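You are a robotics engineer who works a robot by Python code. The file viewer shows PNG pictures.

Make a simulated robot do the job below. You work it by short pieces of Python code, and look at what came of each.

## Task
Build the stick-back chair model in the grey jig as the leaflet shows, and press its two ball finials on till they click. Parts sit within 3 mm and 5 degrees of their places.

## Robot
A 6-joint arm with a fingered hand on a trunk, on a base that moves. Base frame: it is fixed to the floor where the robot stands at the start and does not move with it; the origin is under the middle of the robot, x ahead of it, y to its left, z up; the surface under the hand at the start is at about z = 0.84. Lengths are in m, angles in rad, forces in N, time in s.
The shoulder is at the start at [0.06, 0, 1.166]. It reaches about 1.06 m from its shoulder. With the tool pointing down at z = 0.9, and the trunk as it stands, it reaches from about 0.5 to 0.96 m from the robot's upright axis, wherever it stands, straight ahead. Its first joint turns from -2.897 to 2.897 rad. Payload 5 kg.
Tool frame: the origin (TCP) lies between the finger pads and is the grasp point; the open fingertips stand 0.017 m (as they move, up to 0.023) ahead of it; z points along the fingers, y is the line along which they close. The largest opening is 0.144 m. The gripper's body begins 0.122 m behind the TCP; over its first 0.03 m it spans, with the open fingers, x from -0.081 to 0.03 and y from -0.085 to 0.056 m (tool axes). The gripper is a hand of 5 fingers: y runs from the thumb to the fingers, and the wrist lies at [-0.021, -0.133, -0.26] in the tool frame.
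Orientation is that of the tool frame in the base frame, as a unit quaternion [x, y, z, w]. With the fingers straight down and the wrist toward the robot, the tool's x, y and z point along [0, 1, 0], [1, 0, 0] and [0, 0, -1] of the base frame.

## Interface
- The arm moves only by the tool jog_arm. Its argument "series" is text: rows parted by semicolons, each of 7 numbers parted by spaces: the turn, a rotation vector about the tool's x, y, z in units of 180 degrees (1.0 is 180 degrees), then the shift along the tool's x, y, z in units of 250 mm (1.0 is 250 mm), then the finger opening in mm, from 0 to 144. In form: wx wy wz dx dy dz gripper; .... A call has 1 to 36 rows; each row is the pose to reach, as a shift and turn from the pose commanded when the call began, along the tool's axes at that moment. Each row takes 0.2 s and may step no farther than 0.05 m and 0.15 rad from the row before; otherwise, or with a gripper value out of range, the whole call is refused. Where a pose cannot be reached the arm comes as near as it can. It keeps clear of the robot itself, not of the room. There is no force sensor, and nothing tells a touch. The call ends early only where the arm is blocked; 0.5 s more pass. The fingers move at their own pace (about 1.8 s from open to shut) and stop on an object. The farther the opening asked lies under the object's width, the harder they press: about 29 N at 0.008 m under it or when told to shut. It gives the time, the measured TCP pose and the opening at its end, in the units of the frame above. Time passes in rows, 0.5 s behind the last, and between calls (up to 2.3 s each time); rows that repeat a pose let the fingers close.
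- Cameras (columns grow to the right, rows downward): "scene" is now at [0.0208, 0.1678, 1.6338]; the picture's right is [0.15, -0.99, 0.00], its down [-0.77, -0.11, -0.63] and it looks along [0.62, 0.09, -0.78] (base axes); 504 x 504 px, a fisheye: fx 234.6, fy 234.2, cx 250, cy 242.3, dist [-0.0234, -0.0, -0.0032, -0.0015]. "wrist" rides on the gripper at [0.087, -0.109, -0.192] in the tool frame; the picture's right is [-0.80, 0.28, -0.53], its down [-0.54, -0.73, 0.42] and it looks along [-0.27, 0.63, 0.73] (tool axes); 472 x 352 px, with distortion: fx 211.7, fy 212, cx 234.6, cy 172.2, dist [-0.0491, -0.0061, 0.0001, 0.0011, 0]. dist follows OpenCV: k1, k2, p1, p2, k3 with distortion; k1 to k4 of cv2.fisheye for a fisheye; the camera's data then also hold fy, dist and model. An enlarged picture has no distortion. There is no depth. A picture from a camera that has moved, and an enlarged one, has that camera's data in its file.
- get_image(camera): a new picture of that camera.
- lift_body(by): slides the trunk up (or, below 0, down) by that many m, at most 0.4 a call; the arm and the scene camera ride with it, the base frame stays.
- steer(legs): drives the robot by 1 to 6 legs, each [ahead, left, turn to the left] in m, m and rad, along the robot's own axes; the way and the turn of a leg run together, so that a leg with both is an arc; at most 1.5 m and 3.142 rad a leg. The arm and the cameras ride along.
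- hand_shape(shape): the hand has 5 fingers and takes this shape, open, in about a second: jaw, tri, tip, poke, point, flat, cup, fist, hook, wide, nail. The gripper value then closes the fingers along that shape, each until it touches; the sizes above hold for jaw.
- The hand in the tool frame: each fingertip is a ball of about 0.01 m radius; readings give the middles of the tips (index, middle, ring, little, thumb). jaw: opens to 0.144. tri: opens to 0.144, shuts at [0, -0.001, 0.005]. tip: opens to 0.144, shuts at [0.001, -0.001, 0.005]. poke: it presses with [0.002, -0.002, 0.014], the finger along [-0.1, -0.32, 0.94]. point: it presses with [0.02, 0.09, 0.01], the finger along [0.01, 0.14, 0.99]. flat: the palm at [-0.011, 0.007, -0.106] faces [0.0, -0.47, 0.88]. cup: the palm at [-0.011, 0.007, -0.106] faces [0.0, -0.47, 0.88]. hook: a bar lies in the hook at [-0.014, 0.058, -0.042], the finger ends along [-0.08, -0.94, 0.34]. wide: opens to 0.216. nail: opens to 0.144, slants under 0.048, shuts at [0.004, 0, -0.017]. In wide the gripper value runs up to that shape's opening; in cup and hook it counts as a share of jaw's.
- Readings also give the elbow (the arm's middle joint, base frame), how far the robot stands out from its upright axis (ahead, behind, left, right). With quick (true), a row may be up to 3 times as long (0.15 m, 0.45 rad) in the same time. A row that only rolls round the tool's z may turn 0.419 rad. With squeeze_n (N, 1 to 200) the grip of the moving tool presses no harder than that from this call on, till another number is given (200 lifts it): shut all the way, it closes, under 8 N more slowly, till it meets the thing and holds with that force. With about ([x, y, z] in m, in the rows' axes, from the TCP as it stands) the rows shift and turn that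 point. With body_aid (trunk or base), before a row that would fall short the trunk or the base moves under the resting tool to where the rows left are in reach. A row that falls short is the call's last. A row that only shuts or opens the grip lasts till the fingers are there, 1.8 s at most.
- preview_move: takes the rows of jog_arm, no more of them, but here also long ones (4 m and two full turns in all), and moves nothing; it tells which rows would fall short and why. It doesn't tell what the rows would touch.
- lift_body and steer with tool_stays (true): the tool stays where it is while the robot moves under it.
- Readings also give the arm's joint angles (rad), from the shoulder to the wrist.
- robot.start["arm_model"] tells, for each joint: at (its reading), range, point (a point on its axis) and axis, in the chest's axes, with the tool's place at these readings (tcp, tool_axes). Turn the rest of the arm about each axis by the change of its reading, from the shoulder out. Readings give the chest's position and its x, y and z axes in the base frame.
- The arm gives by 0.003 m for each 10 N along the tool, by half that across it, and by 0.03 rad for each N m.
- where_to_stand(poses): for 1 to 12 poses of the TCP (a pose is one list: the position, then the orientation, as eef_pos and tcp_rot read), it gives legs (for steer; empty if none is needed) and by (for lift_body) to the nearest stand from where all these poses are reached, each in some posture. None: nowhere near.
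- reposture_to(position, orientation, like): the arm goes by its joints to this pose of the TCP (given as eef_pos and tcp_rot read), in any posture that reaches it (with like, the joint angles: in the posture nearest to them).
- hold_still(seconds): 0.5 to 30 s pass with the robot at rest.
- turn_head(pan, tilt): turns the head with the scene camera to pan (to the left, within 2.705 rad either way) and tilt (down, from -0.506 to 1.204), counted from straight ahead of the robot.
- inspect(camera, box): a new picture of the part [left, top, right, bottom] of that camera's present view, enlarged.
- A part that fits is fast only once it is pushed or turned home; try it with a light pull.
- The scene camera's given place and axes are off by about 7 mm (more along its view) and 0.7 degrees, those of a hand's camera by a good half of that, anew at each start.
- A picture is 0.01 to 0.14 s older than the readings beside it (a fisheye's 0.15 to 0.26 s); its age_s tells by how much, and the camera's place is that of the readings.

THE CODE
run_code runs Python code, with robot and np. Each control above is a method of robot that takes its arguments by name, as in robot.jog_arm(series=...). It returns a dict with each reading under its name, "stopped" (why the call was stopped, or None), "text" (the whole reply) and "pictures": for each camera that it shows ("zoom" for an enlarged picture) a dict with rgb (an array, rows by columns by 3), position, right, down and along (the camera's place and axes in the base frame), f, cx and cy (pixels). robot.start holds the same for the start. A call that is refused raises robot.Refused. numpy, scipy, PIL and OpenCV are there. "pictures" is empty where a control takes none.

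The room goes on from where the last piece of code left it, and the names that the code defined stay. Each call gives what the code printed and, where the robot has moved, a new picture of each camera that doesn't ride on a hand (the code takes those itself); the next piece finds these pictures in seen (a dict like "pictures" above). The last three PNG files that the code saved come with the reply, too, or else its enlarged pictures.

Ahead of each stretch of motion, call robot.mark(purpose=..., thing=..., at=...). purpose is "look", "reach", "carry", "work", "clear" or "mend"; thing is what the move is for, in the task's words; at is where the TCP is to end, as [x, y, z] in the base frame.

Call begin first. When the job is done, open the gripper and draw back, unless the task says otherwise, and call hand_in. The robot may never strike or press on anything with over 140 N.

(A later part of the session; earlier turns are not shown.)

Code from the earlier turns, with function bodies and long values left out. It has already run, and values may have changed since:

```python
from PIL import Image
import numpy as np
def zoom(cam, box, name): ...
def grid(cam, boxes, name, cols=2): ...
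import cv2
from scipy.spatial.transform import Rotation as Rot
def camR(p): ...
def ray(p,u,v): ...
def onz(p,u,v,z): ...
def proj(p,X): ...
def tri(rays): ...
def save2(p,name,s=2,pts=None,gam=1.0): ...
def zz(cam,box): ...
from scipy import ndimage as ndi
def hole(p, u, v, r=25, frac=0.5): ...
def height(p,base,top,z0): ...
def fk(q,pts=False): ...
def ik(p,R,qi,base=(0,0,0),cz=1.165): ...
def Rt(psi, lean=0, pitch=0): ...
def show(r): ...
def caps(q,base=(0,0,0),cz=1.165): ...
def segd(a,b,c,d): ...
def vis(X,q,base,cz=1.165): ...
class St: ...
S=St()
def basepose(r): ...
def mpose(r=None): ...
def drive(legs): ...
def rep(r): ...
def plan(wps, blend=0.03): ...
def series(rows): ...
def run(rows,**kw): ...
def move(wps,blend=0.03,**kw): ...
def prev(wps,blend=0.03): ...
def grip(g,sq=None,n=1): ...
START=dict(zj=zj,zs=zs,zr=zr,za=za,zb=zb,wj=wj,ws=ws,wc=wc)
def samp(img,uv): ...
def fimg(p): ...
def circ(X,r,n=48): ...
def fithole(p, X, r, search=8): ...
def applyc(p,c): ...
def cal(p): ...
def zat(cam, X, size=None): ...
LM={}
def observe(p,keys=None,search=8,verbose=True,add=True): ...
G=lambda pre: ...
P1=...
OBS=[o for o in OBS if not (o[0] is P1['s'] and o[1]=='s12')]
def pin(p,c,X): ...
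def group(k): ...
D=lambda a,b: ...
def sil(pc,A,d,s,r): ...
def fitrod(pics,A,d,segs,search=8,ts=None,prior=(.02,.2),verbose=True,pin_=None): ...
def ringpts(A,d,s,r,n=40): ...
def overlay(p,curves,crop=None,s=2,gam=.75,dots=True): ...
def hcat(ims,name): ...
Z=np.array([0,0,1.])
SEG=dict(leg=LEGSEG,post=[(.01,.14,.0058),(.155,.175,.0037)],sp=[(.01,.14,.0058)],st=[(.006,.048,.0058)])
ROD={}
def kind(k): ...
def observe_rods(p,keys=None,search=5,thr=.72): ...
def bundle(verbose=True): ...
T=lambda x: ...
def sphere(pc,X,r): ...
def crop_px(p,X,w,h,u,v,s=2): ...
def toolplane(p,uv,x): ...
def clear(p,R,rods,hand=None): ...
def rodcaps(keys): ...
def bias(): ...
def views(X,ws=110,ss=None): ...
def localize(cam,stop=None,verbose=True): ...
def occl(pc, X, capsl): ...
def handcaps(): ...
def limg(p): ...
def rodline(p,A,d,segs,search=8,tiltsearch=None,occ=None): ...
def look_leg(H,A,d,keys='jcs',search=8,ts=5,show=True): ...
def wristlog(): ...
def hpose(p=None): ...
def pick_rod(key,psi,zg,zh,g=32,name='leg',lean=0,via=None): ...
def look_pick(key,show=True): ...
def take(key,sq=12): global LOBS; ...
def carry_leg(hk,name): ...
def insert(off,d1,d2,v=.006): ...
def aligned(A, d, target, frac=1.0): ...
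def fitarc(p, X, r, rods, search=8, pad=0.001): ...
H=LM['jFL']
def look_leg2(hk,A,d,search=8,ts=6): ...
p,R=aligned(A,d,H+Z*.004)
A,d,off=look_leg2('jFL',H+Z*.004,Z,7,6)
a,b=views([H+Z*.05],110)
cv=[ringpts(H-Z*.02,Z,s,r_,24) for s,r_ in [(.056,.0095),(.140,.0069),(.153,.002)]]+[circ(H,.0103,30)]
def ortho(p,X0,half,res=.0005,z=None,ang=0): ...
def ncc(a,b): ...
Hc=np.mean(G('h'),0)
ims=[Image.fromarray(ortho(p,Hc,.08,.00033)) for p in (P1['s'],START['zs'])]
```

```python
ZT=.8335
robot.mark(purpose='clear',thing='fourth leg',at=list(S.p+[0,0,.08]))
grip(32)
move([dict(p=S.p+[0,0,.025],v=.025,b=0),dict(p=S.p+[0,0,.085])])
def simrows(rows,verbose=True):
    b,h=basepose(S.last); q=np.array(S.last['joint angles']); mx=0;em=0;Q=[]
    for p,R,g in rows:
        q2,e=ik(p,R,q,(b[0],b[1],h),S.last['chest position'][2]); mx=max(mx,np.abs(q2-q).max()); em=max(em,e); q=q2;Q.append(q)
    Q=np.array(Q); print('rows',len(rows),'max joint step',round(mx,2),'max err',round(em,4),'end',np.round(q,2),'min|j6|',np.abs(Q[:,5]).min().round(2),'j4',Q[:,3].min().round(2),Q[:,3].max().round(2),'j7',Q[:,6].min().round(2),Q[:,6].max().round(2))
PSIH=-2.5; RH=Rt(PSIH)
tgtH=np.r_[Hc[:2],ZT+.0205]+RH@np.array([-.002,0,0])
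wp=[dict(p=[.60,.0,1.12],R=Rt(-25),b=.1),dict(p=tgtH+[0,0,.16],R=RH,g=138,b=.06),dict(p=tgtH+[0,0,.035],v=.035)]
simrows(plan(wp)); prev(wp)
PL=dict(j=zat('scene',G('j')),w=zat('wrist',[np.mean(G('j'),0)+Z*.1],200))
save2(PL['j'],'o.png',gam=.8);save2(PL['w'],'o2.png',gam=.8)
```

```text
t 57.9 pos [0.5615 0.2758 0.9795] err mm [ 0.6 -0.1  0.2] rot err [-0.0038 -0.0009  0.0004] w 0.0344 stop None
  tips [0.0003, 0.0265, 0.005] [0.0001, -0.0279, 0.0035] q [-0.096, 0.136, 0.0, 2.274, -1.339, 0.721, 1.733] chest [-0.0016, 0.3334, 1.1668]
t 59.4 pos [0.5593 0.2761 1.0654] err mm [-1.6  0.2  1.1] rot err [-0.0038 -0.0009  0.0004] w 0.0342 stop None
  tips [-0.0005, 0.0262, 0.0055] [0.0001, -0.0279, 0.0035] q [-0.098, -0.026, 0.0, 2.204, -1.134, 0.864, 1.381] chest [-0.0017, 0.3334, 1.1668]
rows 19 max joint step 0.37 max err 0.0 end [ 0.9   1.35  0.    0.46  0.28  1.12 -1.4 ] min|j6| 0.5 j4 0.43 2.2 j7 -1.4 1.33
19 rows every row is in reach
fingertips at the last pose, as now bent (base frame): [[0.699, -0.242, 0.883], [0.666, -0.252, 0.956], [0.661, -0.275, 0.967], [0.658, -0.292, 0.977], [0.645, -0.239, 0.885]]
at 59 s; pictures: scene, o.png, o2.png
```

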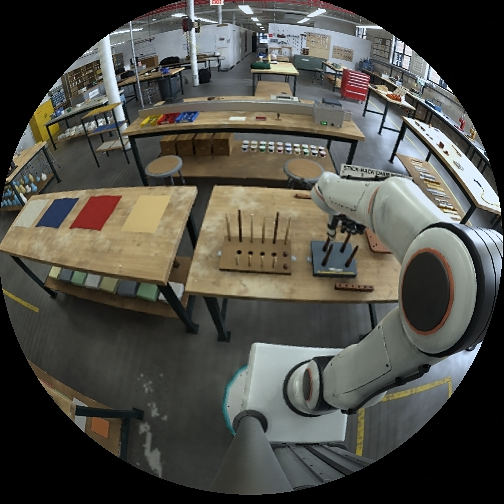

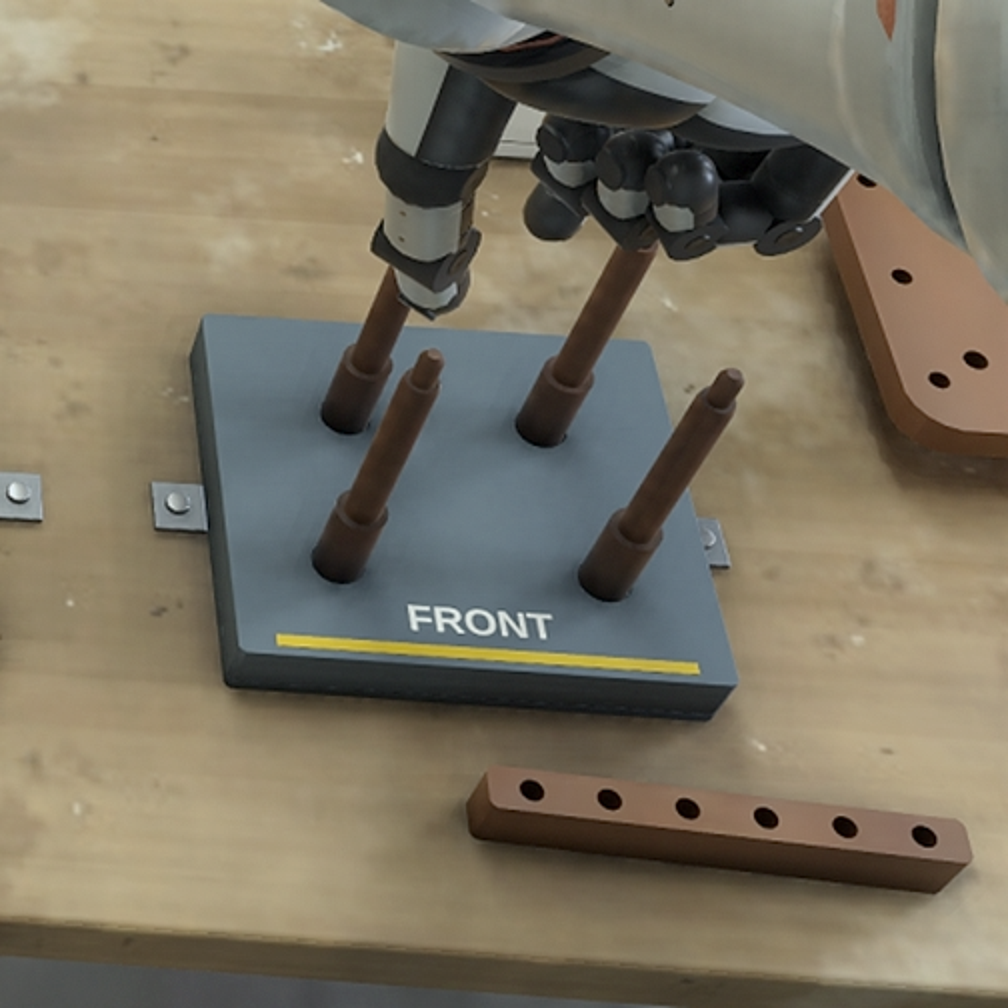

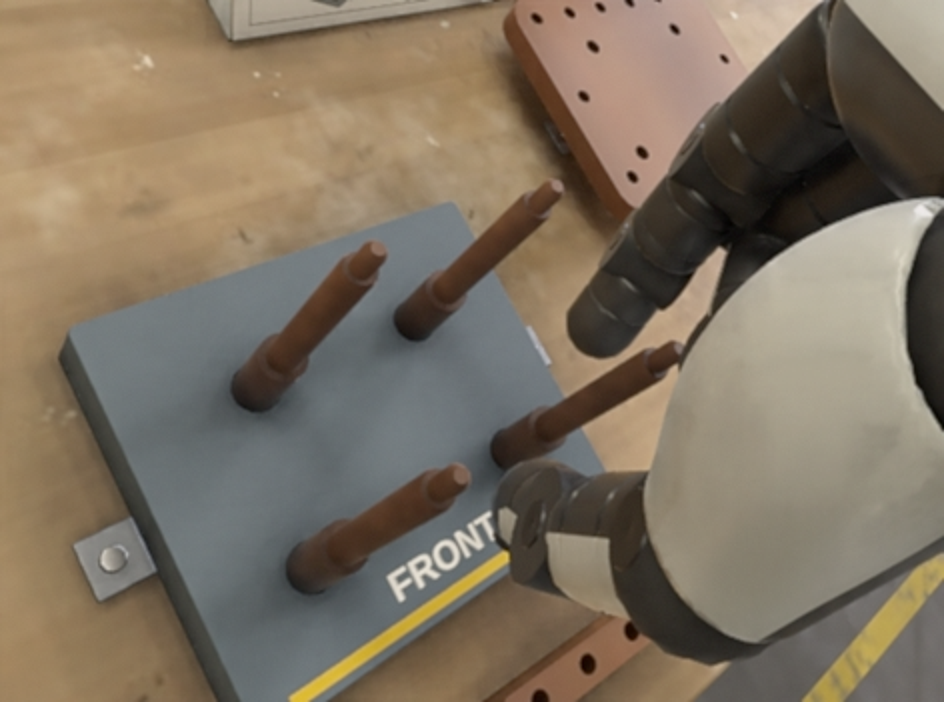

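```python
PL['wc']=zat('wrist',G('c'));PL['ws']=zat('wrist',G('s'));PL['sc']=zat('scene',G('c'))
JK=['jBL','jBR','jFL','jFR']
for k in JK: PL['w'+k]=zat('wrist',[LM[k]+Z*.07])
for p in (PL['j'],PL['sc'],PL['wc'],PL['ws'],PL['w']): observe(p,[k for k in LM if k[0] in 'cs'],search=10)
localize('scene');localize('wrist')
LEGS={}
for k in JK:
    A,d,ms=fitrod([PL['j'],PL['w'+k]],LM[k],Z,[(.004,.034,.0095),(.05,.118,.0069),(.125,.130,.0042)],search=5,ts=4,prior=(.001,.01)); LEGS[k]=(A,d)
    print(k,'base',(A-LM[k])[:2]*1000,'shoulder',(A+d*.121-LM[k])[:2]*1000)
cv=[ringpts(*LEGS[k],s,r_,20) for k in JK for s,r_ in [(.038,.0095),(.121,.0069),(.135,.0022)]]
hcat([overlay(PL['w'+k],cv,([LM[k]+Z*.125],110,110),3) for k in JK],'o.png')
```

```text
scene 59.4 s0(-1.4,0.3;7.2) s8(-1.1,-0.4;8.3) s10(-1.0,-0.4;9.5) s12(-1.1,-0.4;8.3) c0(-1.5,-0.3;8.7) c1(-1.5,-0.3;8.6) c2(-1.4,-0.3;8.6) c3(-1.4,-0.3;8.6) c4(-1.4,-0.4;8.7) c5(-1.3,-0.2;8.7)
scene 59.4 s10(-1.2,-0.5;9.5) s12(-1.2,-0.5;8.2) c0(-1.4,-0.5;8.6) c1(-1.5,-0.6;8.6) c2(-1.4,-0.5;8.6) c3(-1.4,-0.6;8.6) c4(-1.4,-0.6;8.6) c5(-1.3,-0.5;8.7)
wrist 59.4 c0(3.6,-6.0;8.6) c1(3.4,-5.8;8.5)
wrist 59.4 s0(2.7,-3.1;8.2) s1(2.8,-3.0;8.2) s2(2.6,-3.1;8.1) s3(2.7,-2.9;8.1) s4(2.6,-2.9;8.0) s5(2.6,-2.9;8.0) s6(2.7,-3.1;9.3) s7(2.6,-2.9;9.3) s8(2.8,-3.2;8.1) s9(2.6,-3.0;8.0) s10(2.7,-3.2;9.3) s12(2.7,-3.2;8.2)
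wrist 59.4 s0(0.9,-1.7;7.4) s1(0.9,-1.6;7.3) s6(0.9,-1.7;8.5) s7(0.9,-1.5;8.5) s8(0.9,-1.8;7.3) s9(0.8,-1.7;7.5) s10(0.9,-1.7;8.5) s12(0.8,-1.9;7.3) c1(1.3,-2.7;8.0)
 loc scene 18 0 [ 0.0012  0.0006  0.0001  0.0001 -0.0001 -0.0003] rms 0.18 max 0.67
 loc wrist 23 0 [-0.0005  0.0012 -0.001  -0.0011 -0.0017  0.0004] rms 0.21 max 0.38
rod [0.6347 0.273  0.8605] tilt deg [-0.11 -0.12] res mm [ 0.   -0.    0.02 -0.  ] [s dD-0.0 in1.00 off0.4,0.1] [w dD-0.1 in0.70 off1.4,0.5]
jBL base [0.4616 0.1725] shoulder [ 0.2328 -0.0756]
rod [0.6402 0.1935 0.8605] tilt deg [-0.01  0.02] res mm [ 0.01  0.    0.   -0.  ] [s dD-0.1 in0.99 off0.3,0.4] [w dD-0.1 in0.62 off0.5,0.6]
jBR base [0.1133 0.2374] shoulder [0.0947 0.2712]
rod [0.5601 0.2792 0.8604] tilt deg [0.04 0.02] res mm [-0.    0.    0.01  0.  ] [s dD-0.2 in0.97 off0.0,0.1] [w dD-0.2 in0.62 off0.7,1.3]
jFL base [ 0.2527 -0.0899] shoulder [ 0.344  -0.0384]
rod [0.5676 0.176  0.8604] tilt deg [-0.2   0.17] res mm [-0.01  0.01  0.01 -0.01] [s dD-0.1 in0.95 off0.2,0.4] [w dD-0.1 in0.79 off0.4,-0.8]
jFR base [0.1637 0.0794] shoulder [-0.2639  0.447 ]
at 59 s; pictures: o.png
```

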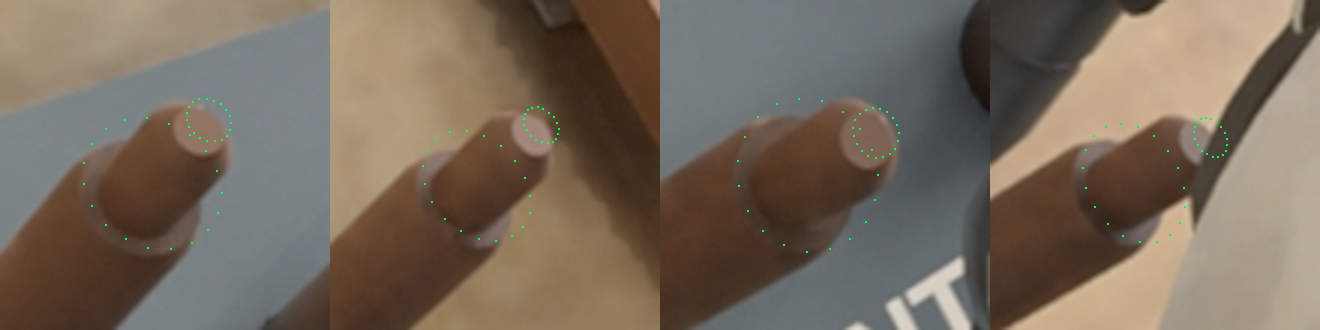

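```python
robot.mark(purpose='reach',thing='stretcher',at=list(tgtH))
r=robot.hand_shape(shape='jaw'); S.last=r; S.g=144.; rep(r)
wp=[dict(p=[.60,.03,1.11],R=Rt(-25),b=.1),dict(p=tgtH+[0,0,.15],R=RH,g=138,b=.06),dict(p=tgtH+[0,0,.022],v=.03)]
r=move(wp); print(r['fingertips'])
a=zat('scene',[Hc]); b=zat('wrist',[Hc],190); b2=zat('wrist',G('s'),150)
for p in (a,b,b2): observe(p,[k for k in LM if k[0] in 'hs'],search=10)
localize('scene');localize('wrist'); ph,Rh=hpose(); print('hand',ph,'cmd',S.p,Rot.from_matrix(Rh@S.R.T).as_rotvec())
save2(a,'o.png',gam=.8);save2(b,'o2.png',gam=.8)
```

```text
t 60.3 pos [0.5599 0.2755 1.0651] err mm [-1.  -0.4  0.8] rot err [-0.0038 -0.0009  0.0004] w 0.1402 stop None
  tips [0.0077, 0.0789, 0.0052] [0.0006, -0.0824, 0.0037] q [-0.094, -0.023, 0.0, 2.204, -1.133, 0.86, 1.379] chest [-0.0017, 0.3334, 1.1668]
t 64.8 pos [ 0.6726 -0.2445  0.8767] err mm [-0.4 -3.5  0.7] rot err [-0.0013  0.0043  0.0012] w 0.1352 stop None
  tips [0.0077, 0.0796, 0.0051] [0.0004, -0.0814, 0.0031] q [0.897, 1.34, 0.0, 0.496, 0.297, 1.091, -1.41] chest [-0.0004, 0.3294, 1.1655]
[[0.0077, 0.0796, 0.0051], [-0.0155, 0.0789, 0.0055], [-0.0384, 0.08, 0.0014], [-0.0597, 0.073, -0.0219], [0.0004, -0.0814, 0.0031]]
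scene 64.8 s2(-0.9,-0.5;8.0) s3(-0.8,-0.4;7.9) s4(-0.8,-0.4;8.1) s5(-0.9,-0.5;8.1) s7(-0.8,-0.5;9.2) s9(-0.8,-0.4;8.1) s10(-1.0,-0.4;9.3) s11(-0.8,-0.4;9.3) s13(-0.8,-0.5;8.0) h1(-0.7,-0.4;15.5) h2(-0.6,-0.5;15.4)
wrist 64.8 h0(1.7,2.8;15.2) h1(2.6,3.2;15.2) h2(1.4,2.6;15.3)
wrist 64.8 s0(3.9,5.3;8.2) s1(3.2,4.8;8.2) s2(3.0,4.5;8.2) s3(2.8,4.3;8.2) s4(2.4,4.0;8.1) s6(3.8,5.0;9.4) s7(2.5,4.0;9.4) s8(5.0,5.6;8.3) s9(2.6,3.8;8.2)
 loc scene 11 0 [ 0.0011  0.0002  0.0003 -0.      0.0002  0.0005] rms 0.07 max 0.17
 loc wrist 12 0 [-0.001  -0.0011 -0.0006  0.0016  0.0004  0.0002] rms 0.09 max 0.24
hand [ 0.6734 -0.242   0.8753] cmd [ 0.673 -0.241  0.876] [-0.0013 -0.001  -0.0002]
at 65 s; pictures: scene, o.png, o2.png
```

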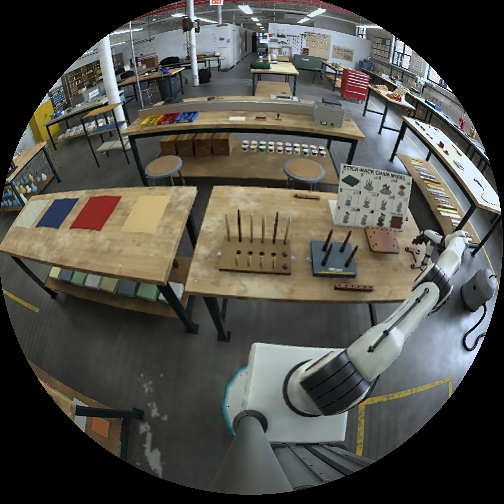

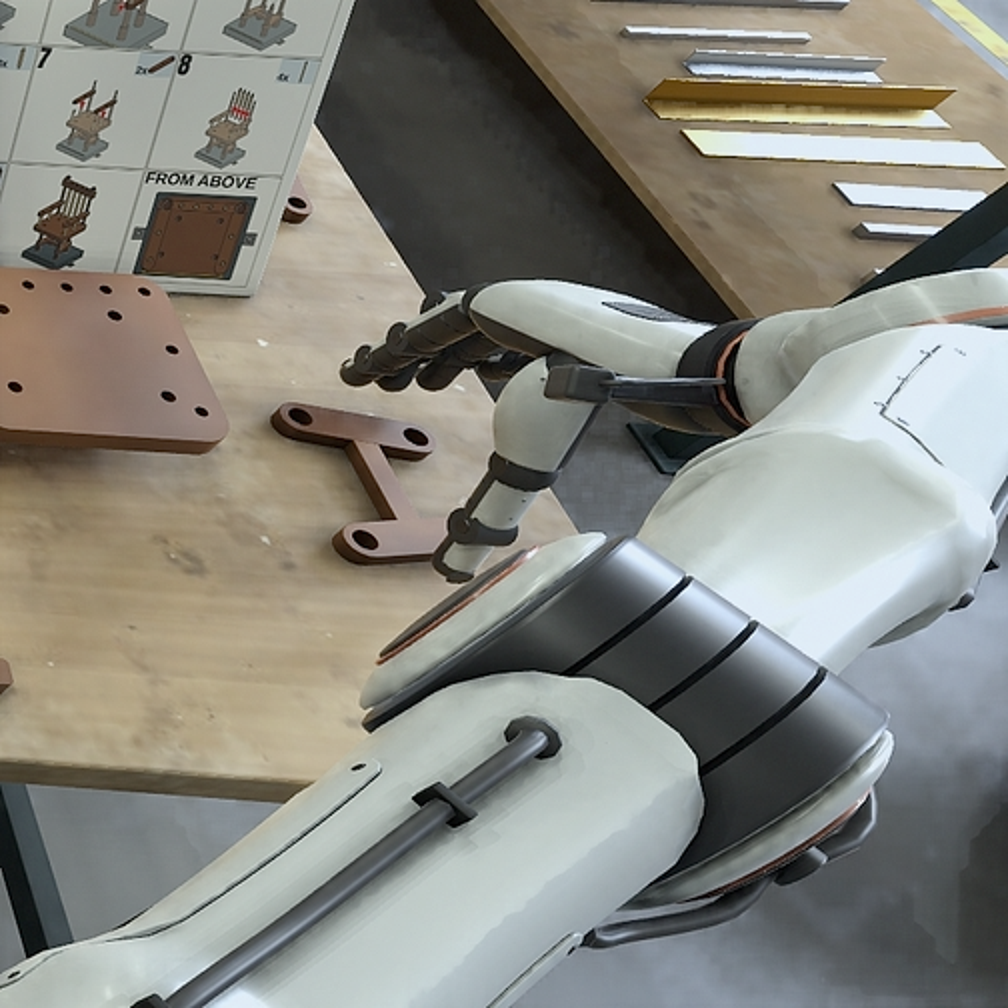

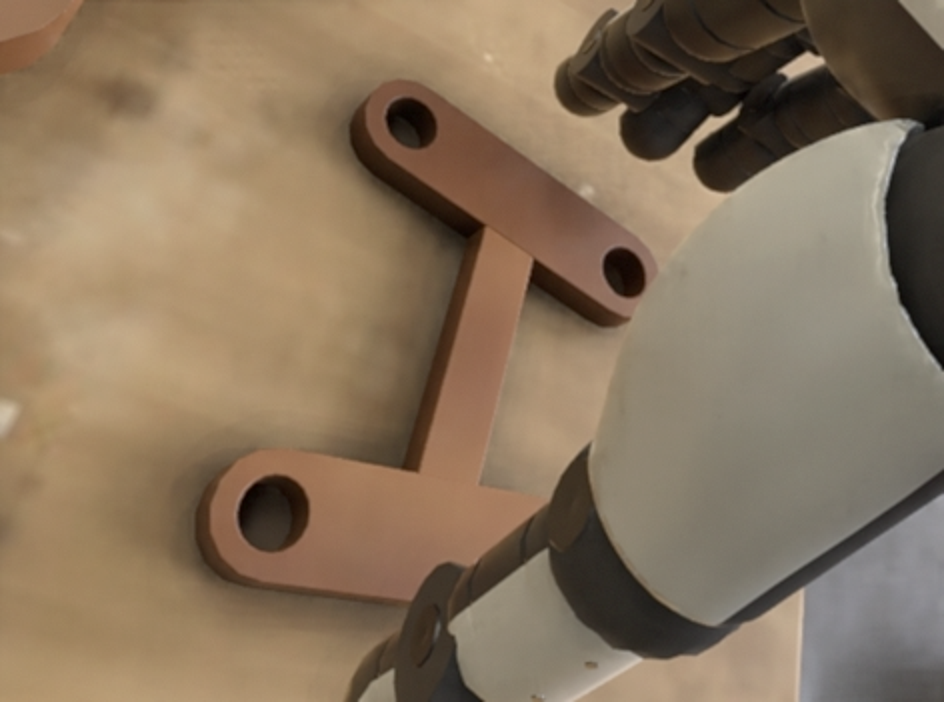

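```python
move([dict(p=tgtH+[0,0.001,.0007],g=134,v=.012)])
b0=zat('wrist',[Hc],190); a0=zat('scene',[Hc])
r=grip(108,sq=20); print(r['fingertips'])
b=zat('wrist',[Hc],190); a=zat('scene',[Hc])
hcat([overlay(b0,[],None,1),overlay(b,[],None,1)],'o2.png')
hcat([overlay(a0,[],([Hc],200,200),3),overlay(a,[],([Hc],200,200),3)],'o.png')
for p in (b0,b): observe(p,[k for k in LM if k[0] in 'h'],search=12,add=False)
```

```text
t 65.8 pos [ 0.673  -0.2421  0.8574] err mm [-0.  -2.1  2.7] rot err [-0.0043 -0.0041 -0.0016] w 0.1349 stop None
  tips [0.0088, 0.0772, 0.0058] [-0.0001, -0.0788, 0.0046] q [0.897, 1.363, 0.0, 0.503, 0.326, 1.056, -1.426] chest [-0.0006, 0.3296, 1.1656]
t 67.3 pos [ 0.6736 -0.2436  0.8573] err mm [ 0.6 -3.6  2.6] rot err [-0.0058 -0.0055  0.0012] w 0.1176 stop None
  tips [0.0079, 0.0646, 0.0064] [-0.0001, -0.0714, 0.0051] q [0.897, 1.365, 0.0, 0.499, 0.328, 1.056, -1.428] chest [-0.0006, 0.3296, 1.1655]
[[0.0079, 0.0646, 0.0064], [-0.0167, 0.0631, 0.0056], [-0.0391, 0.06, 0.0011], [-0.0615, 0.0619, -0.0183], [-0.0001, -0.0714, 0.0051]]
wrist 65.8 h0(4.3,4.1;15.2) h1(6.3,4.1;15.2)
wrist 67.3 h0(2.9,1.1;15.2) h1(0.5,0.2;15.4)
at 67 s; pictures: scene, o2.png, o.png
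```

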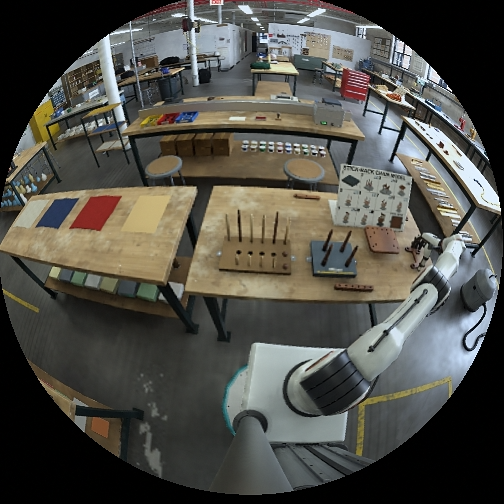

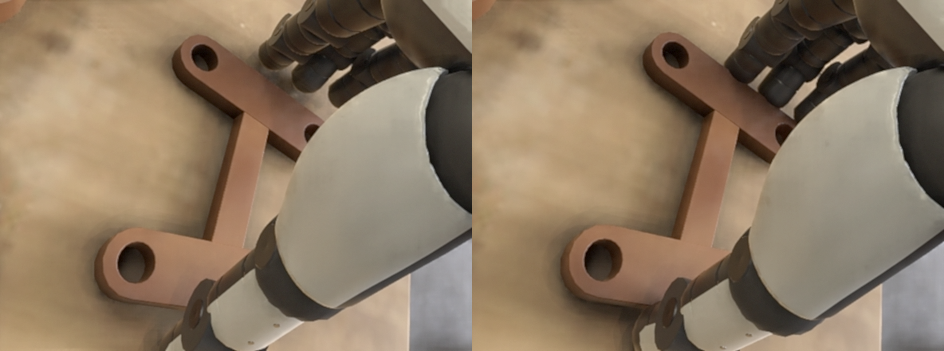

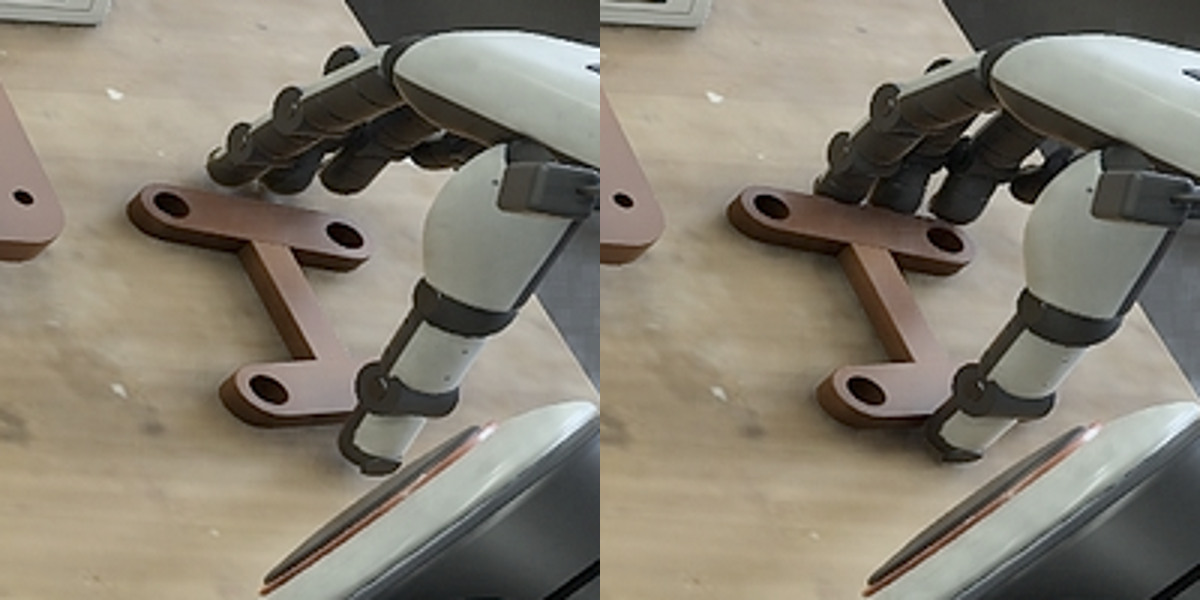

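```python
def rigid(P,Q):
    a,b=P.mean(0),Q.mean(0); U,s,V=np.linalg.svd((Q-b).T@(P-a)); R=U@np.diag([1,1,np.linalg.det(U@V)])@V; return R,b-R@a
def rigid2(P,Q):
    a,b=P.mean(0),Q.mean(0); p,q=P-a,Q-b; th=np.arctan2((p[:,0]*q[:,1]-p[:,1]*q[:,0]).sum(),(p[:,:2]*q[:,:2]).sum()); R=Rot.from_euler('z',th).as_matrix(); return R,b-R@a
HP=np.array([LM[k] for k in ['h0','h1','h2','h3']]); HPk=['jFL','jFR','jBL','jBR']
for k in ['h0','h1','h2','h3']: LM.pop(k)
OBS=[o for o in OBS if o[1][0]!='h']
LT=np.array([LEGS[k][0]+LEGS[k][1]*.12 for k in HPk])
Q,t=rigid2(HP,LT); print(np.degrees(Rot.from_matrix(Q).as_rotvec()),(HP@Q.T+t-LT)*1000)
HIN=(HP-S.p)@S.R   # holes in the commanded tool frame
pH=Q@S.p+t+[0,0,.0125+.0115+.010]; RHp=Q@S.R; print(pH)
wp=[dict(p=S.p+[0,0,.02],v=.015,b=0),dict(p=S.p+[-.01,.02,.15],b=.06),dict(p=[.61,.05,1.09],R=Rt(65),b=.08),dict(p=pH+[0,0,.04],R=RHp,b=.02),dict(p=pH,v=.012)]
simrows(plan(wp))
robot.mark(purpose='carry',thing='stretcher',at=list(pH-[0,0,.105]))
r=move(wp)
X=S.p+HIN@S.R.T
a=zat('scene',[X.mean(0)-Z*.04]); b=zat('wrist',[X.mean(0)-Z*.03],200)
save2(a,'o.png',gam=.8);save2(b,'o2.png',gam=.8)
```

```text
[ 0.      0.     90.0681] [[-0.1118  0.2493  0.0019]
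 [ 0.1039 -0.2145  0.0676]
 [ 0.0798  0.1325 -0.04  ]
 [-0.072  -0.1673 -0.0296]]
[0.6015 0.2304 1.0243]
rows 22 max joint step 0.15 max err 0.0 end [ 0.41  0.57  0.    1.49  0.12  1.65 -2.63] min|j6| 1.06 j4 0.53 1.49 j7 -2.63 -1.39
t 72.7 pos [0.6025 0.2304 1.0241] err mm [ 1.  -0.  -0.2] rot err [-0.     -0.002  -0.0015] w 0.1171 stop None
  tips [0.0079, 0.0646, 0.0064] [-0.0001, -0.0714, 0.0051] q [0.41, 0.571, 0.0, 1.485, 0.113, 1.655, -2.637] chest [0.0003, 0.3318, 1.1641]
at 73 s; pictures: scene, o.png, o2.png
```

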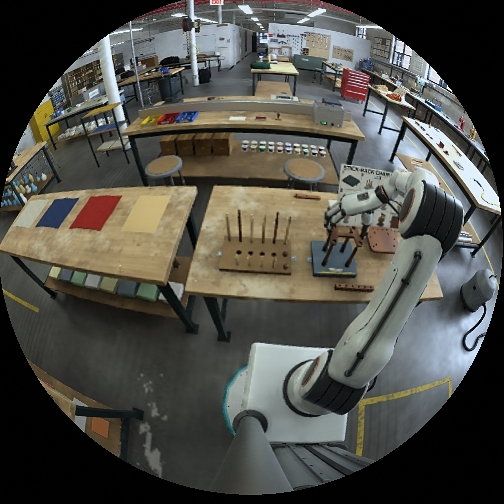

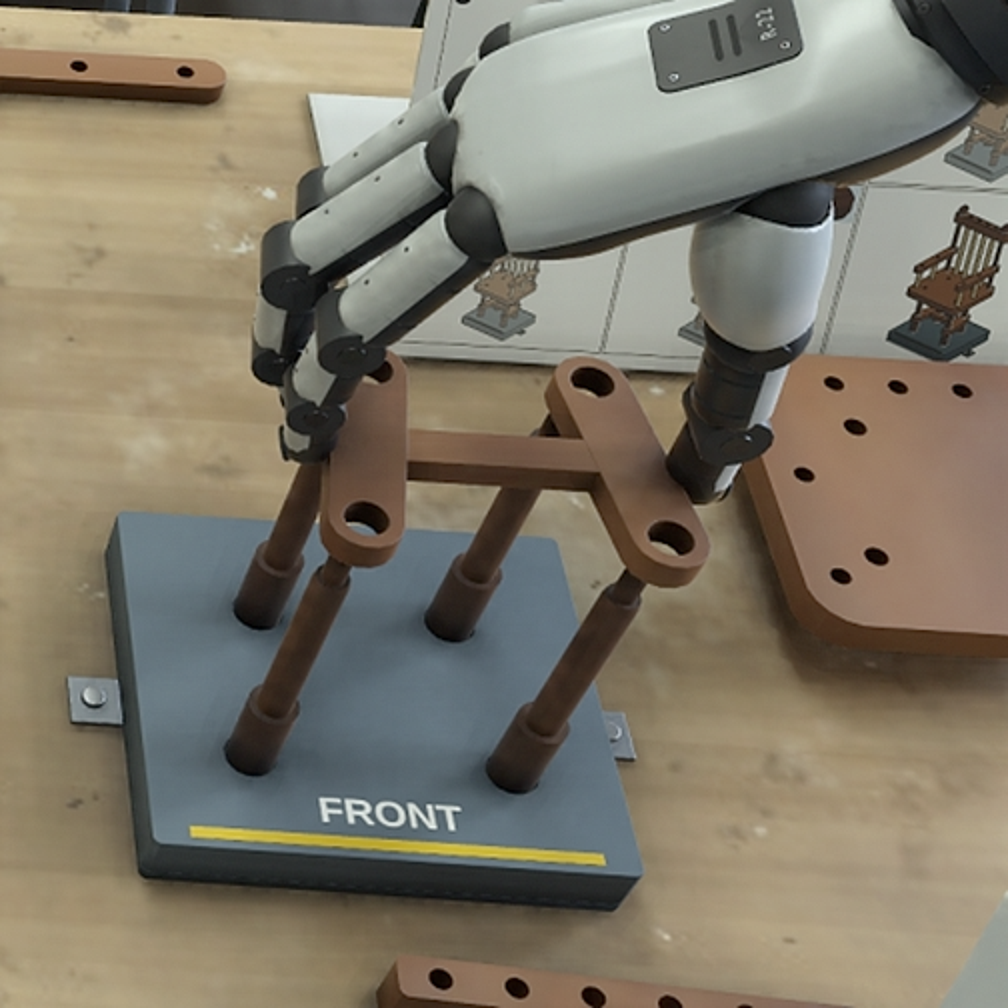

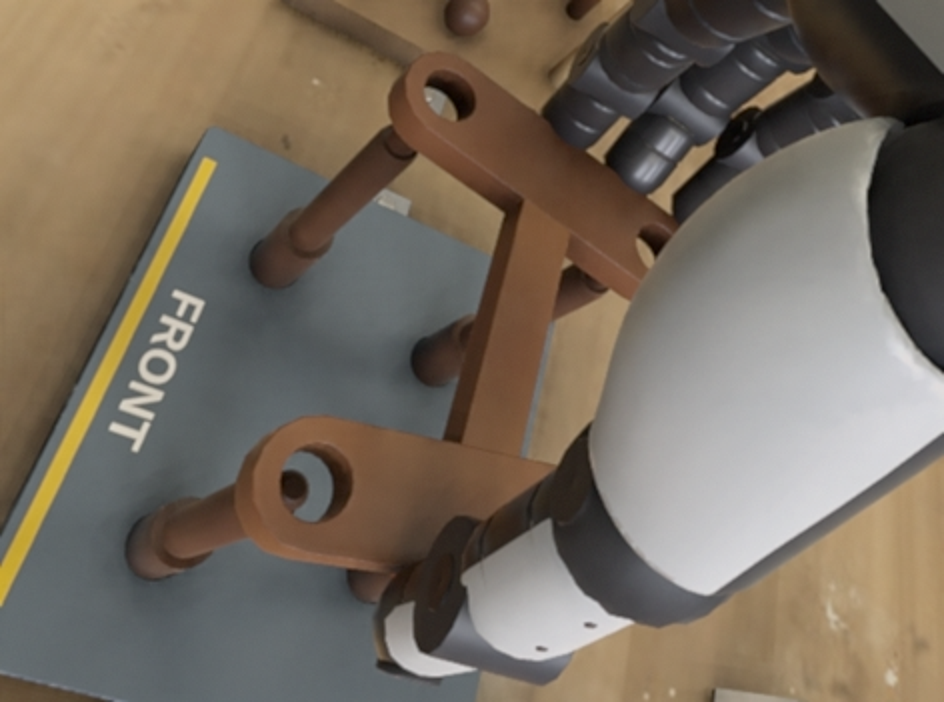

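```python
def stadium(a,b,r,step=.002):
    a,b=np.array(a,float),np.array(b,float); L=np.linalg.norm(b-a); u=(b-a)/L; v=np.cross(Z,u); n=int(np.pi*r/step); t=np.linspace(-np.pi/2,np.pi/2,n,endpoint=False)[:,None]; s=np.arange(0,L,step)[:,None]
    return np.r_[a-r*v+s*u,b+r*(np.cos(t)*u+np.sin(t)*v),b+r*v-s*u,a-r*(np.cos(t)*u+np.sin(t)*v)]
def fitpart(pics,curves,R,t,searches=(8,5,3,2,1.5,1.5),occ=None,prior=(.005,.05),verbose=True,shrink=None):
    # curves: closed curves (part frame, counter-clockwise or not); returns R,t
    P=np.concatenate(curves); Tn=np.concatenate([np.roll(c,-1,0)-np.roll(c,1,0) for c in curves]); Tn/=np.linalg.norm(Tn,axis=1)[:,None]
    cid=np.concatenate([np.full(len(c),i) for i,c in enumerate(curves)])
    R0,t0=R.copy(),t.copy(); c0=P.mean(0); occ=handcaps() if occ is None else occ
    for sr in searches:
        X=P@R.T+t; cen=R@c0+t; Ms=[];bs=[];ws=[];pid=[]
        for ip,p in enumerate(pics):
            pc=cal(p); img=limg(p); Hh,W=img.shape[:2]; uv=proj(pc,X); tt=proj(pc,X+Tn@R.T*1e-4)-uv; n=np.c_[tt[:,1],-tt[:,0]]; n/=np.linalg.norm(n,axis=1)[:,None]
            ok=(uv.min(1)>4)&(uv[:,0]<W-5)&(uv[:,1]<Hh-5)&~occl(pc,X,occ)
            if ok.sum()<5: continue
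            mmpx=((cen-pc['position'])@pc['along'])/p['f']*1000; s_=max(1.5,sr*.6/mmpx) if sr>1.5 else 1.5
            o=np.arange(-s_-1.5,s_+1.51,.25); g=np.linalg.norm(np.gradient(samp(img,uv[ok][:,None]+o[None,:,None]*n[ok][:,None]),axis=1),axis=2)*4
            pk=(g>=np.roll(g,1,1))&(g>=np.roll(g,-1,1))&(np.abs(o)<=s_); sc=np.minimum(g,15)*pk*np.exp(-.5*(o/(s_*.8))**2); k=sc.argmax(1); ar=np.arange(len(k)); mx=g[ar,k]*(sc.max(1)>0)
            ww=np.clip(g-.7*mx[:,None],0,None)*(np.abs(o[None]-o[k][:,None])<1.1); off=(ww*o).sum(1)/(ww.sum(1)+1e-9)
            J=np.stack([((proj(pc,X[ok]+(np.eye(3)[i] if i<3 else np.cross(np.eye(3)[i-3],X[ok]-cen))*1e-5)-uv[ok])*n[ok]).sum(1)/1e-5 for i in range(6)],1)
            Ms.append(J);bs.append(off);ws.append(np.c_[np.clip(mx/8,0,1),np.full(len(mx),max(.35,s_/4))]);pid.append(np.full(len(mx),ip))
        M=np.concatenate(Ms);b=np.concatenate(bs);w0,cs=np.concatenate(ws).T; pid=np.concatenate(pid); wt=w0.copy()
        Pm=np.diag(1/np.r_[[prior[0]]*3,[prior[1]]*3]); pb=-Pm@np.r_[cen-(R0@c0+t0),Rot.from_matrix(R@R0.T).as_rotvec()]
        for _ in range(8):
            x=np.linalg.lstsq(np.r_[M*wt[:,None]/1.0,Pm],np.r_[b*wt/1.0,pb],rcond=None)[0]; res=b-M@x; wt=w0/(1+(res/cs)**2)**.75
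        Q=Rot.from_rotvec(x[3:]).as_matrix(); R=Q@R; t=cen+x[:3]-R@c0
    if verbose: print('part inliers',[(pics[i]['cam'][0],int((pid==i).sum()),round(float((np.abs(res[pid==i])<.6).mean()),2)) for i in np.unique(pid)])
    return R,t
SEG['jl']=[(.004,.034,.0095),(.05,.116,.0069)]
for i,k in enumerate(JK): ROD[f'jl{i}']=(LEGS[k][0]+LEGS[k][1]*.06)*[1,1,0]+[0,0,.8605]
Hc0=HP.mean(0); HM=HP-Hc0
HCUR=[circ(x,.0078,36) for x in HM]+[stadium(HM[0],HM[2],.013),stadium(HM[1],HM[3],.013)]
def loc_all(extra=(),rods=None,wrods=None):
    a2=zat('scene',G('c')); b2=zat('wrist',G('c'),130)
    for p in (a2,b2)+tuple(extra): observe(p,[k for k in LM if k[0] in 'cs'],search=10,verbose=False)
    for p in extra: observe_rods(p,rods,search=6,thr=.7)
    localize('scene');localize('wrist')
def look_H(Rp,tp,show=True):
    X=HM@Rp.T+tp
    a=zat('scene',[X.mean(0)-Z*.03]); b=zat('wrist',[X[:2].mean(0)-Z*.03],170); b1=zat('wrist',[X[0]-Z*.02],110); b3=zat('wrist',[X[1]-Z*.02],110)
    loc_all((a,b),['jl2','jl3','jl0','jl1'])
    Rp,tp=fitpart([a,b],HCUR,Rp,tp); Rp,tp=fitpart([a,b1,b3],HCUR,Rp,tp,(3,2,1.5,1.5))
    X=HM@Rp.T+tp; print('holes - legs mm\n',np.round((X-LT)*1000,2))
    cv=[c@Rp.T+tp for c in HCUR]
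    if show: hcat([overlay(a,cv,([X.mean(0)],240,200),3),overlay(b,cv,None,2)],'o.png')
    return Rp,tp
Rp,tp=rigid(HM,X); Rp,tp=look_H(Rp,tp)
```

```text
scene 72.7 jl2(1.5,1.5;-0.2) jl3(1.3,1.6;-0.2) jl0(1.5,1.3;-0.1) jl1(1.3,1.4;-0.1)
wrist 72.7 jl2(1.6,1.9;-0.2)
 loc scene 17 4 [ 0.0014  0.0001 -0.     -0.0005 -0.0004 -0.0004] rms 0.08 max 0.23
 loc wrist 4 1 [ 0.0008  0.0003  0.0004  0.0003  0.0007 -0.0007] rms 0.03 max 0.08
part inliers [('s', 298, 0.89), ('w', 225, 0.68)]
part inliers [('s', 298, 0.88), ('w', 135, 0.65), ('w', 90, 0.37)]
holes - legs mm
 [[-0.55 -1.92 31.69]
 [-1.58 -2.45 33.42]
 [-0.45 -2.96 30.85]
 [-1.56 -3.31 32.14]]
at 73 s; pictures: o.png
```

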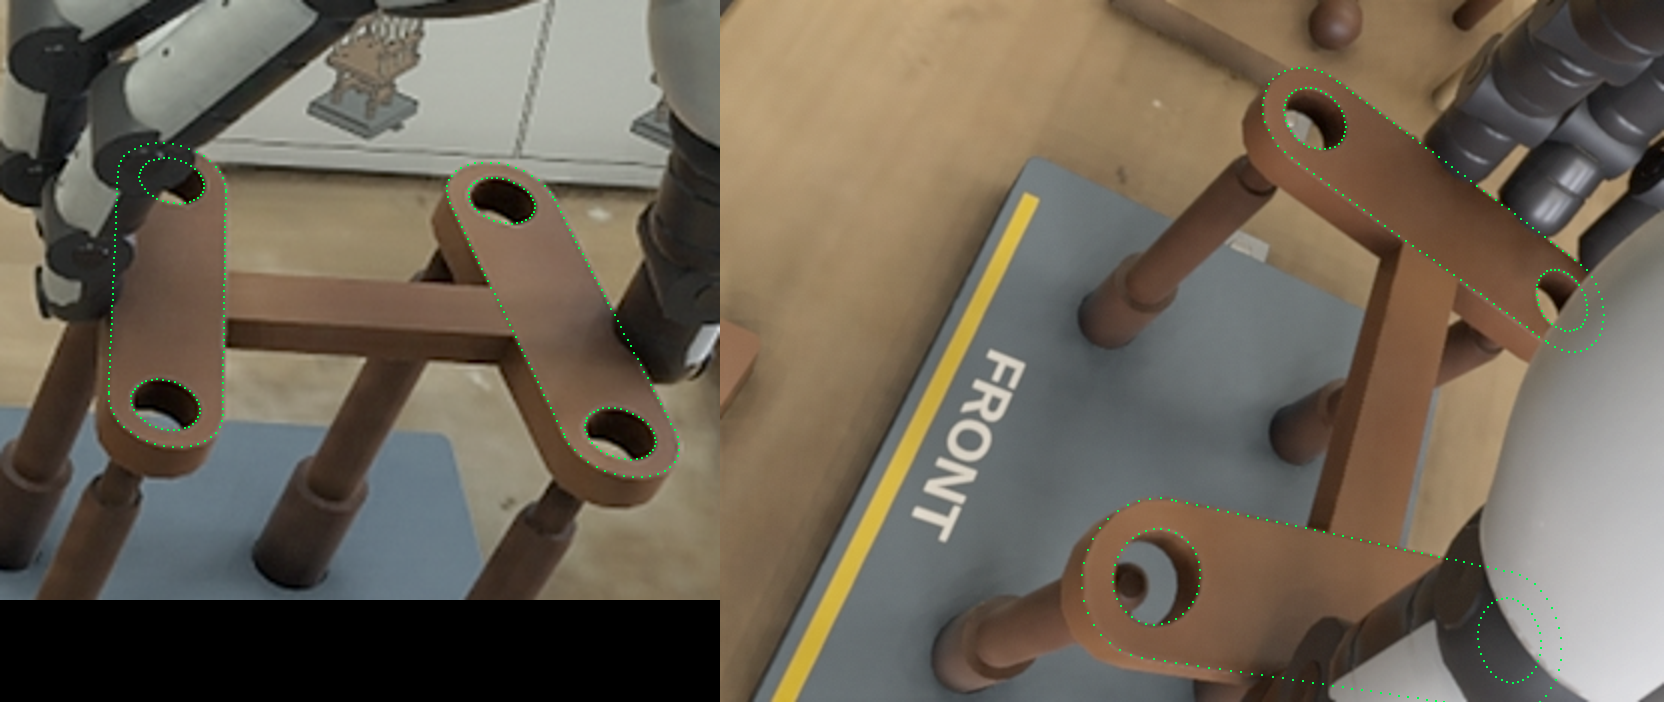

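```python
def correction(X,Xt):
    Q,t=rigid(X,Xt); ph,Rh=hpose(); return S.p+(Q@ph+t-ph),Q@S.R,Q,t
X=HM@Rp.T+tp
p,R,Q,t=correction(X,LT+Z*.0150)
move([dict(p=p+Z*.011,R=R,v=.005,b=.003),dict(p=p,v=.005)])
Rp,tp=look_H(Q@Rp,Q@tp+t)
```

```text
t 73.9 pos [0.6021 0.2337 1.0067] err mm [-0.3  0.8 -0.7] rot err [-0.0017  0.0029  0.0022] w 0.1171 stop None
  tips [0.0079, 0.0646, 0.0064] [-0.0001, -0.0714, 0.0051] q [0.41, 0.593, 0.0, 1.501, 0.141, 1.63, -2.67] chest [0.0003, 0.3317, 1.1641]
scene 73.9 jl2(1.7,2.0;-0.2) jl3(1.8,2.2;-0.2)
wrist 73.9 jl2(2.2,2.7;-0.2)
 loc scene 20 2 [ 0.0014  0.0008  0.0005  0.0002  0.0001 -0.0001] rms 0.14 max 0.41
 loc wrist 4 1 [ 0.0001  0.0011  0.0002 -0.0013  0.0006  0.001 ] rms 0.07 max 0.1
part inliers [('s', 295, 0.61), ('w', 213, 0.45)]
part inliers [('s', 295, 0.48), ('w', 127, 0.66), ('w', 88, 0.6)]
holes - legs mm
 [[-0.85  1.   14.9 ]
 [-0.13  0.58 15.08]
 [-0.63  1.25 14.82]
 [-0.39  0.98 14.93]]
at 74 s; pictures: scene, o.png
```

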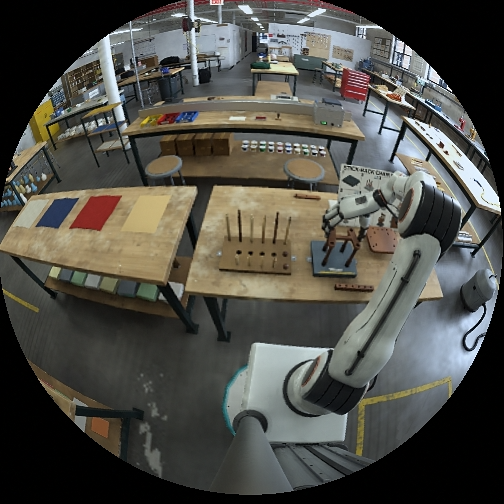

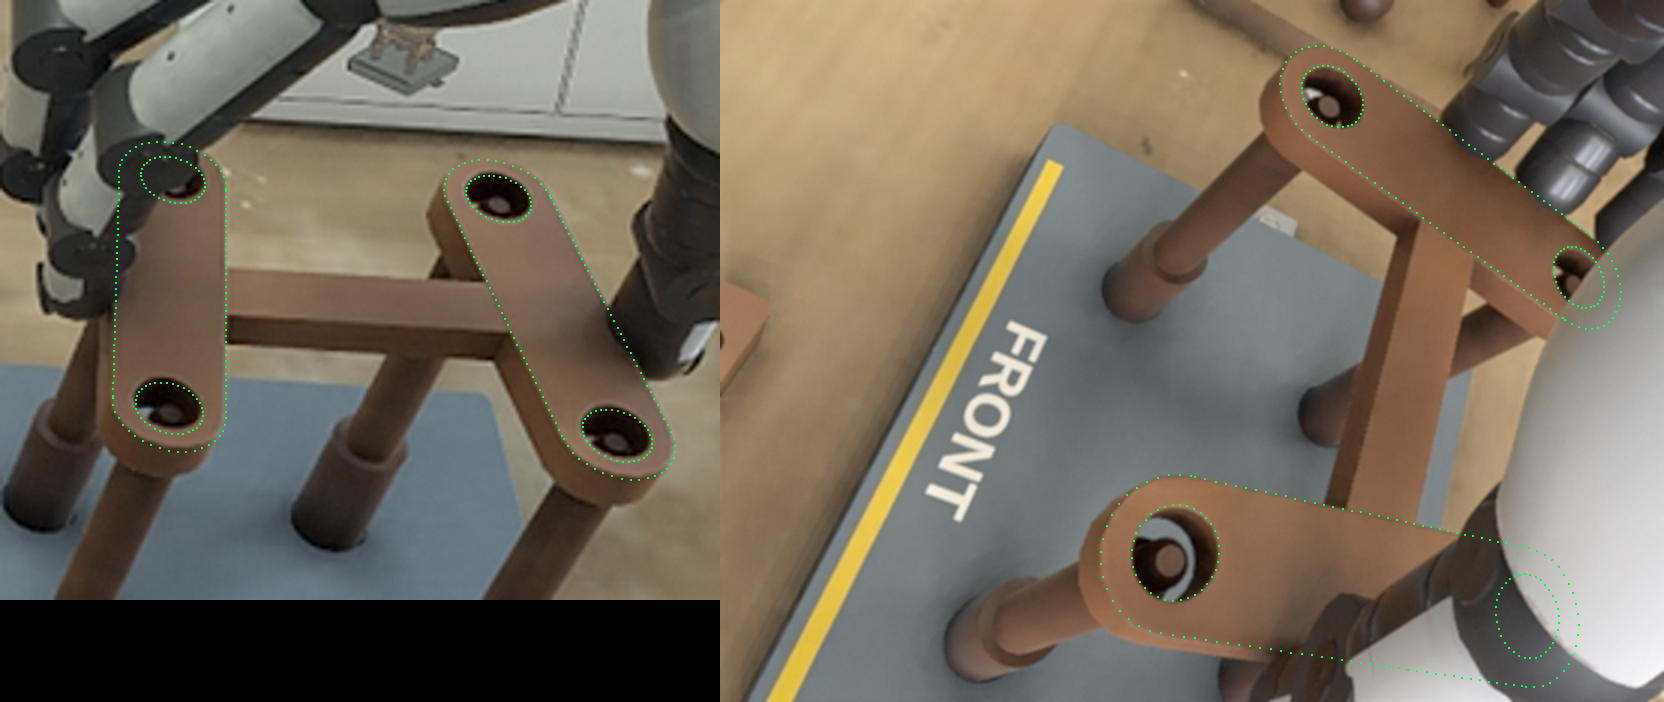

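```python
X=HM@Rp.T+tp
a=zat('scene',[X.mean(0)]); bs=[zat('wrist',[X[i]]) for i in (0,1,2)]
TIP=np.array([LEGS[k][0]+LEGS[k][1]*.1328 for k in HPk])
cv=[c@Rp.T+tp for c in HCUR[:4]]+[circ(x,.0022,14) for x in TIP]
ims=[overlay(a,cv,([X[i]],40,40),8) for i in (0,1,3)]+[overlay(bs[i],cv,([X[i]],110,110),3) for i in (0,1)]
hcat(ims,'o.png')
```

```text
at 74 s; pictures: o.png
```

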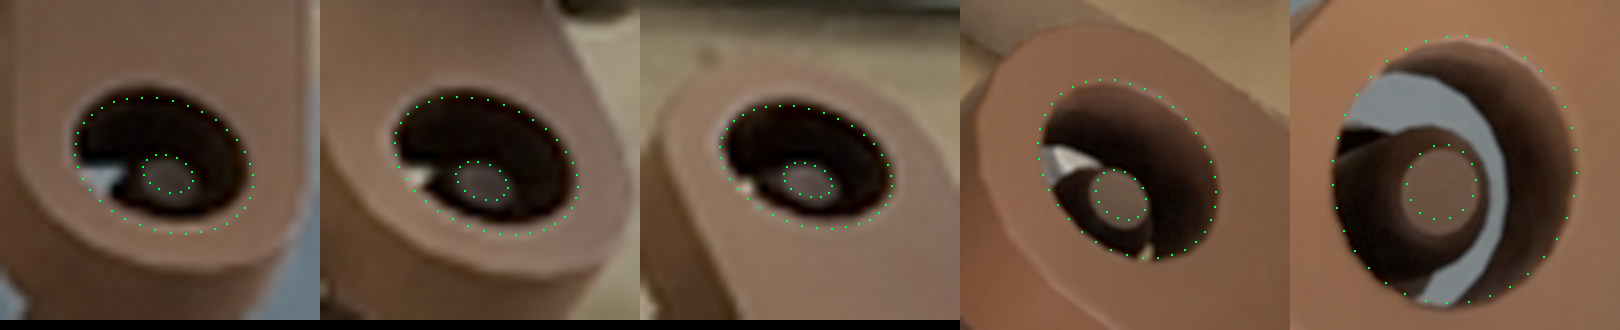

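```python
def fitcirc(p,X,r,search=4,axis=None,pol=0,freer=True):
    # 2D shift of a projected circle onto colour edges; pol +1: brighter outside, -1: brighter inside
    pc=cal(p); img=limg(p); Hh,W=img.shape[:2]
    X3=circ(X,r,48) if axis is None else ringpts(X,axis,0,r,49)[:-1]; c=proj(pc,X)[0]; e=proj(pc,X3)
    t=np.roll(e,-1,0)-np.roll(e,1,0); n=np.c_[t[:,1],-t[:,0]]; n/=np.linalg.norm(n,axis=1)[:,None]
    if ((e-c)*n).sum()<0: n=-n
    def edge(pts):
        dd=samp(img,pts+.7*n)-samp(img,pts-.7*n); m=np.linalg.norm(dd,axis=-1)
        return m if pol==0 else m*(pol*dd[...,0]>0)
    g=np.arange(-search,search+.1,.5);D=np.array(np.meshgrid(g,g)).reshape(2,-1).T
    sc=np.sqrt(edge(e[None]+D[:,None])).mean(1); d=D[sc.argmax()].copy(); dr=0; s=np.arange(-2,2.01,.25)
    for it in range(3):
        gr=edge((e+d+dr*n)[None]+s[:,None,None]*n[None]).T; k=gr.argmax(1); mx=gr.max(1)
        ww=np.clip(gr-.7*mx[:,None],0,None)*(np.abs(s[None]-s[k][:,None])<1.3); off=(ww*s).sum(1)/(ww.sum(1)+1e-9)
        w=np.clip(mx/(np.median(mx)+1e-9),0,1); A=np.c_[n,np.ones(len(n))*freer]; ww=w.copy()
        for _ in range(5):
            x=np.linalg.lstsq(A*ww[:,None],off*ww,rcond=None)[0]; res=off-A@x; ww=w/np.sqrt(1+(res/.3)**2)
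        d+=x[:2];dr+=x[2]
    return dict(uv=c+d,d=d.round(2),D=round((r+dr*((X-pc['position'])@pc['along'])/p['f'])*2000,2),inl=round(float((np.abs(res)<.4).mean()),2))
def tricirc(pics,X,r,search,pol=0,verbose=True,axis=None):
    hs=[fitcirc(p,X,r,search*(1 if p['cam']=='scene' else 2),axis,pol) for p in pics]
    Y,e=tri([ray(cal(p),*h['uv']) for p,h in zip(pics,hs)])
    if verbose: print('   ',Y,'gap',round(e[0]*2000,2),[(h['d'].tolist(),h['D'],h['inl']) for h in hs])
    return Y,hs
for i in (0,1):
    Y,_=tricirc([a,bs[i]],X[i],.0078,4,1); T_,_=tricirc([a,bs[i]],TIP[i],.0023,2,-1); print(i,'rim - tip',(Y-T_)*1000,'tip - model',(T_-TIP[i])*1000)
h=fitcirc(a,X[3],.0078,4,pol=1);t_=fitcirc(a,TIP[3],.0023,2,pol=-1);print(h,t_)
```

```text
[0.56   0.2804 0.9954] gap 0.97 [([-0.44, -1.47], np.float64(15.32), 0.96), ([0.67, 0.94], np.float64(15.33), 0.75)]
    [0.5601 0.2791 0.9926] gap 0.28 [([-0.02, 0.78], np.float64(4.61), 1.0), ([-0.95, 1.22], np.float64(5.06), 0.98)]
0 rim - tip [-0.1665  1.2549  2.8347] tip - model [-0.0626 -0.1061 -0.5981]
    [0.5674 0.1769 0.9957] gap 0.88 [([-0.2, -1.02], np.float64(15.29), 0.96), ([-0.72, 1.62], np.float64(15.39), 0.75)]
    [0.5674 0.176  0.9925] gap 0.1 [([0.21, 0.41], np.float64(4.55), 1.0), ([-0.65, 3.21], np.float64(5.05), 1.0)]
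1 rim - tip [-0.0456  0.8785  3.13  ] tip - model [ 0.2716 -0.4117 -0.6693]
{'uv': array([273.4679, 220.5054]), 'd': array([ 0.17, -0.91]), 'D': np.float64(15.25), 'inl': 0.96} {'uv': array([273.5984, 223.4219]), 'd': array([0.06, 0.36]), 'D': np.float64(4.55), 'inl': 1.0}
at 74 s; pictures: none, as the robot has not moved
```

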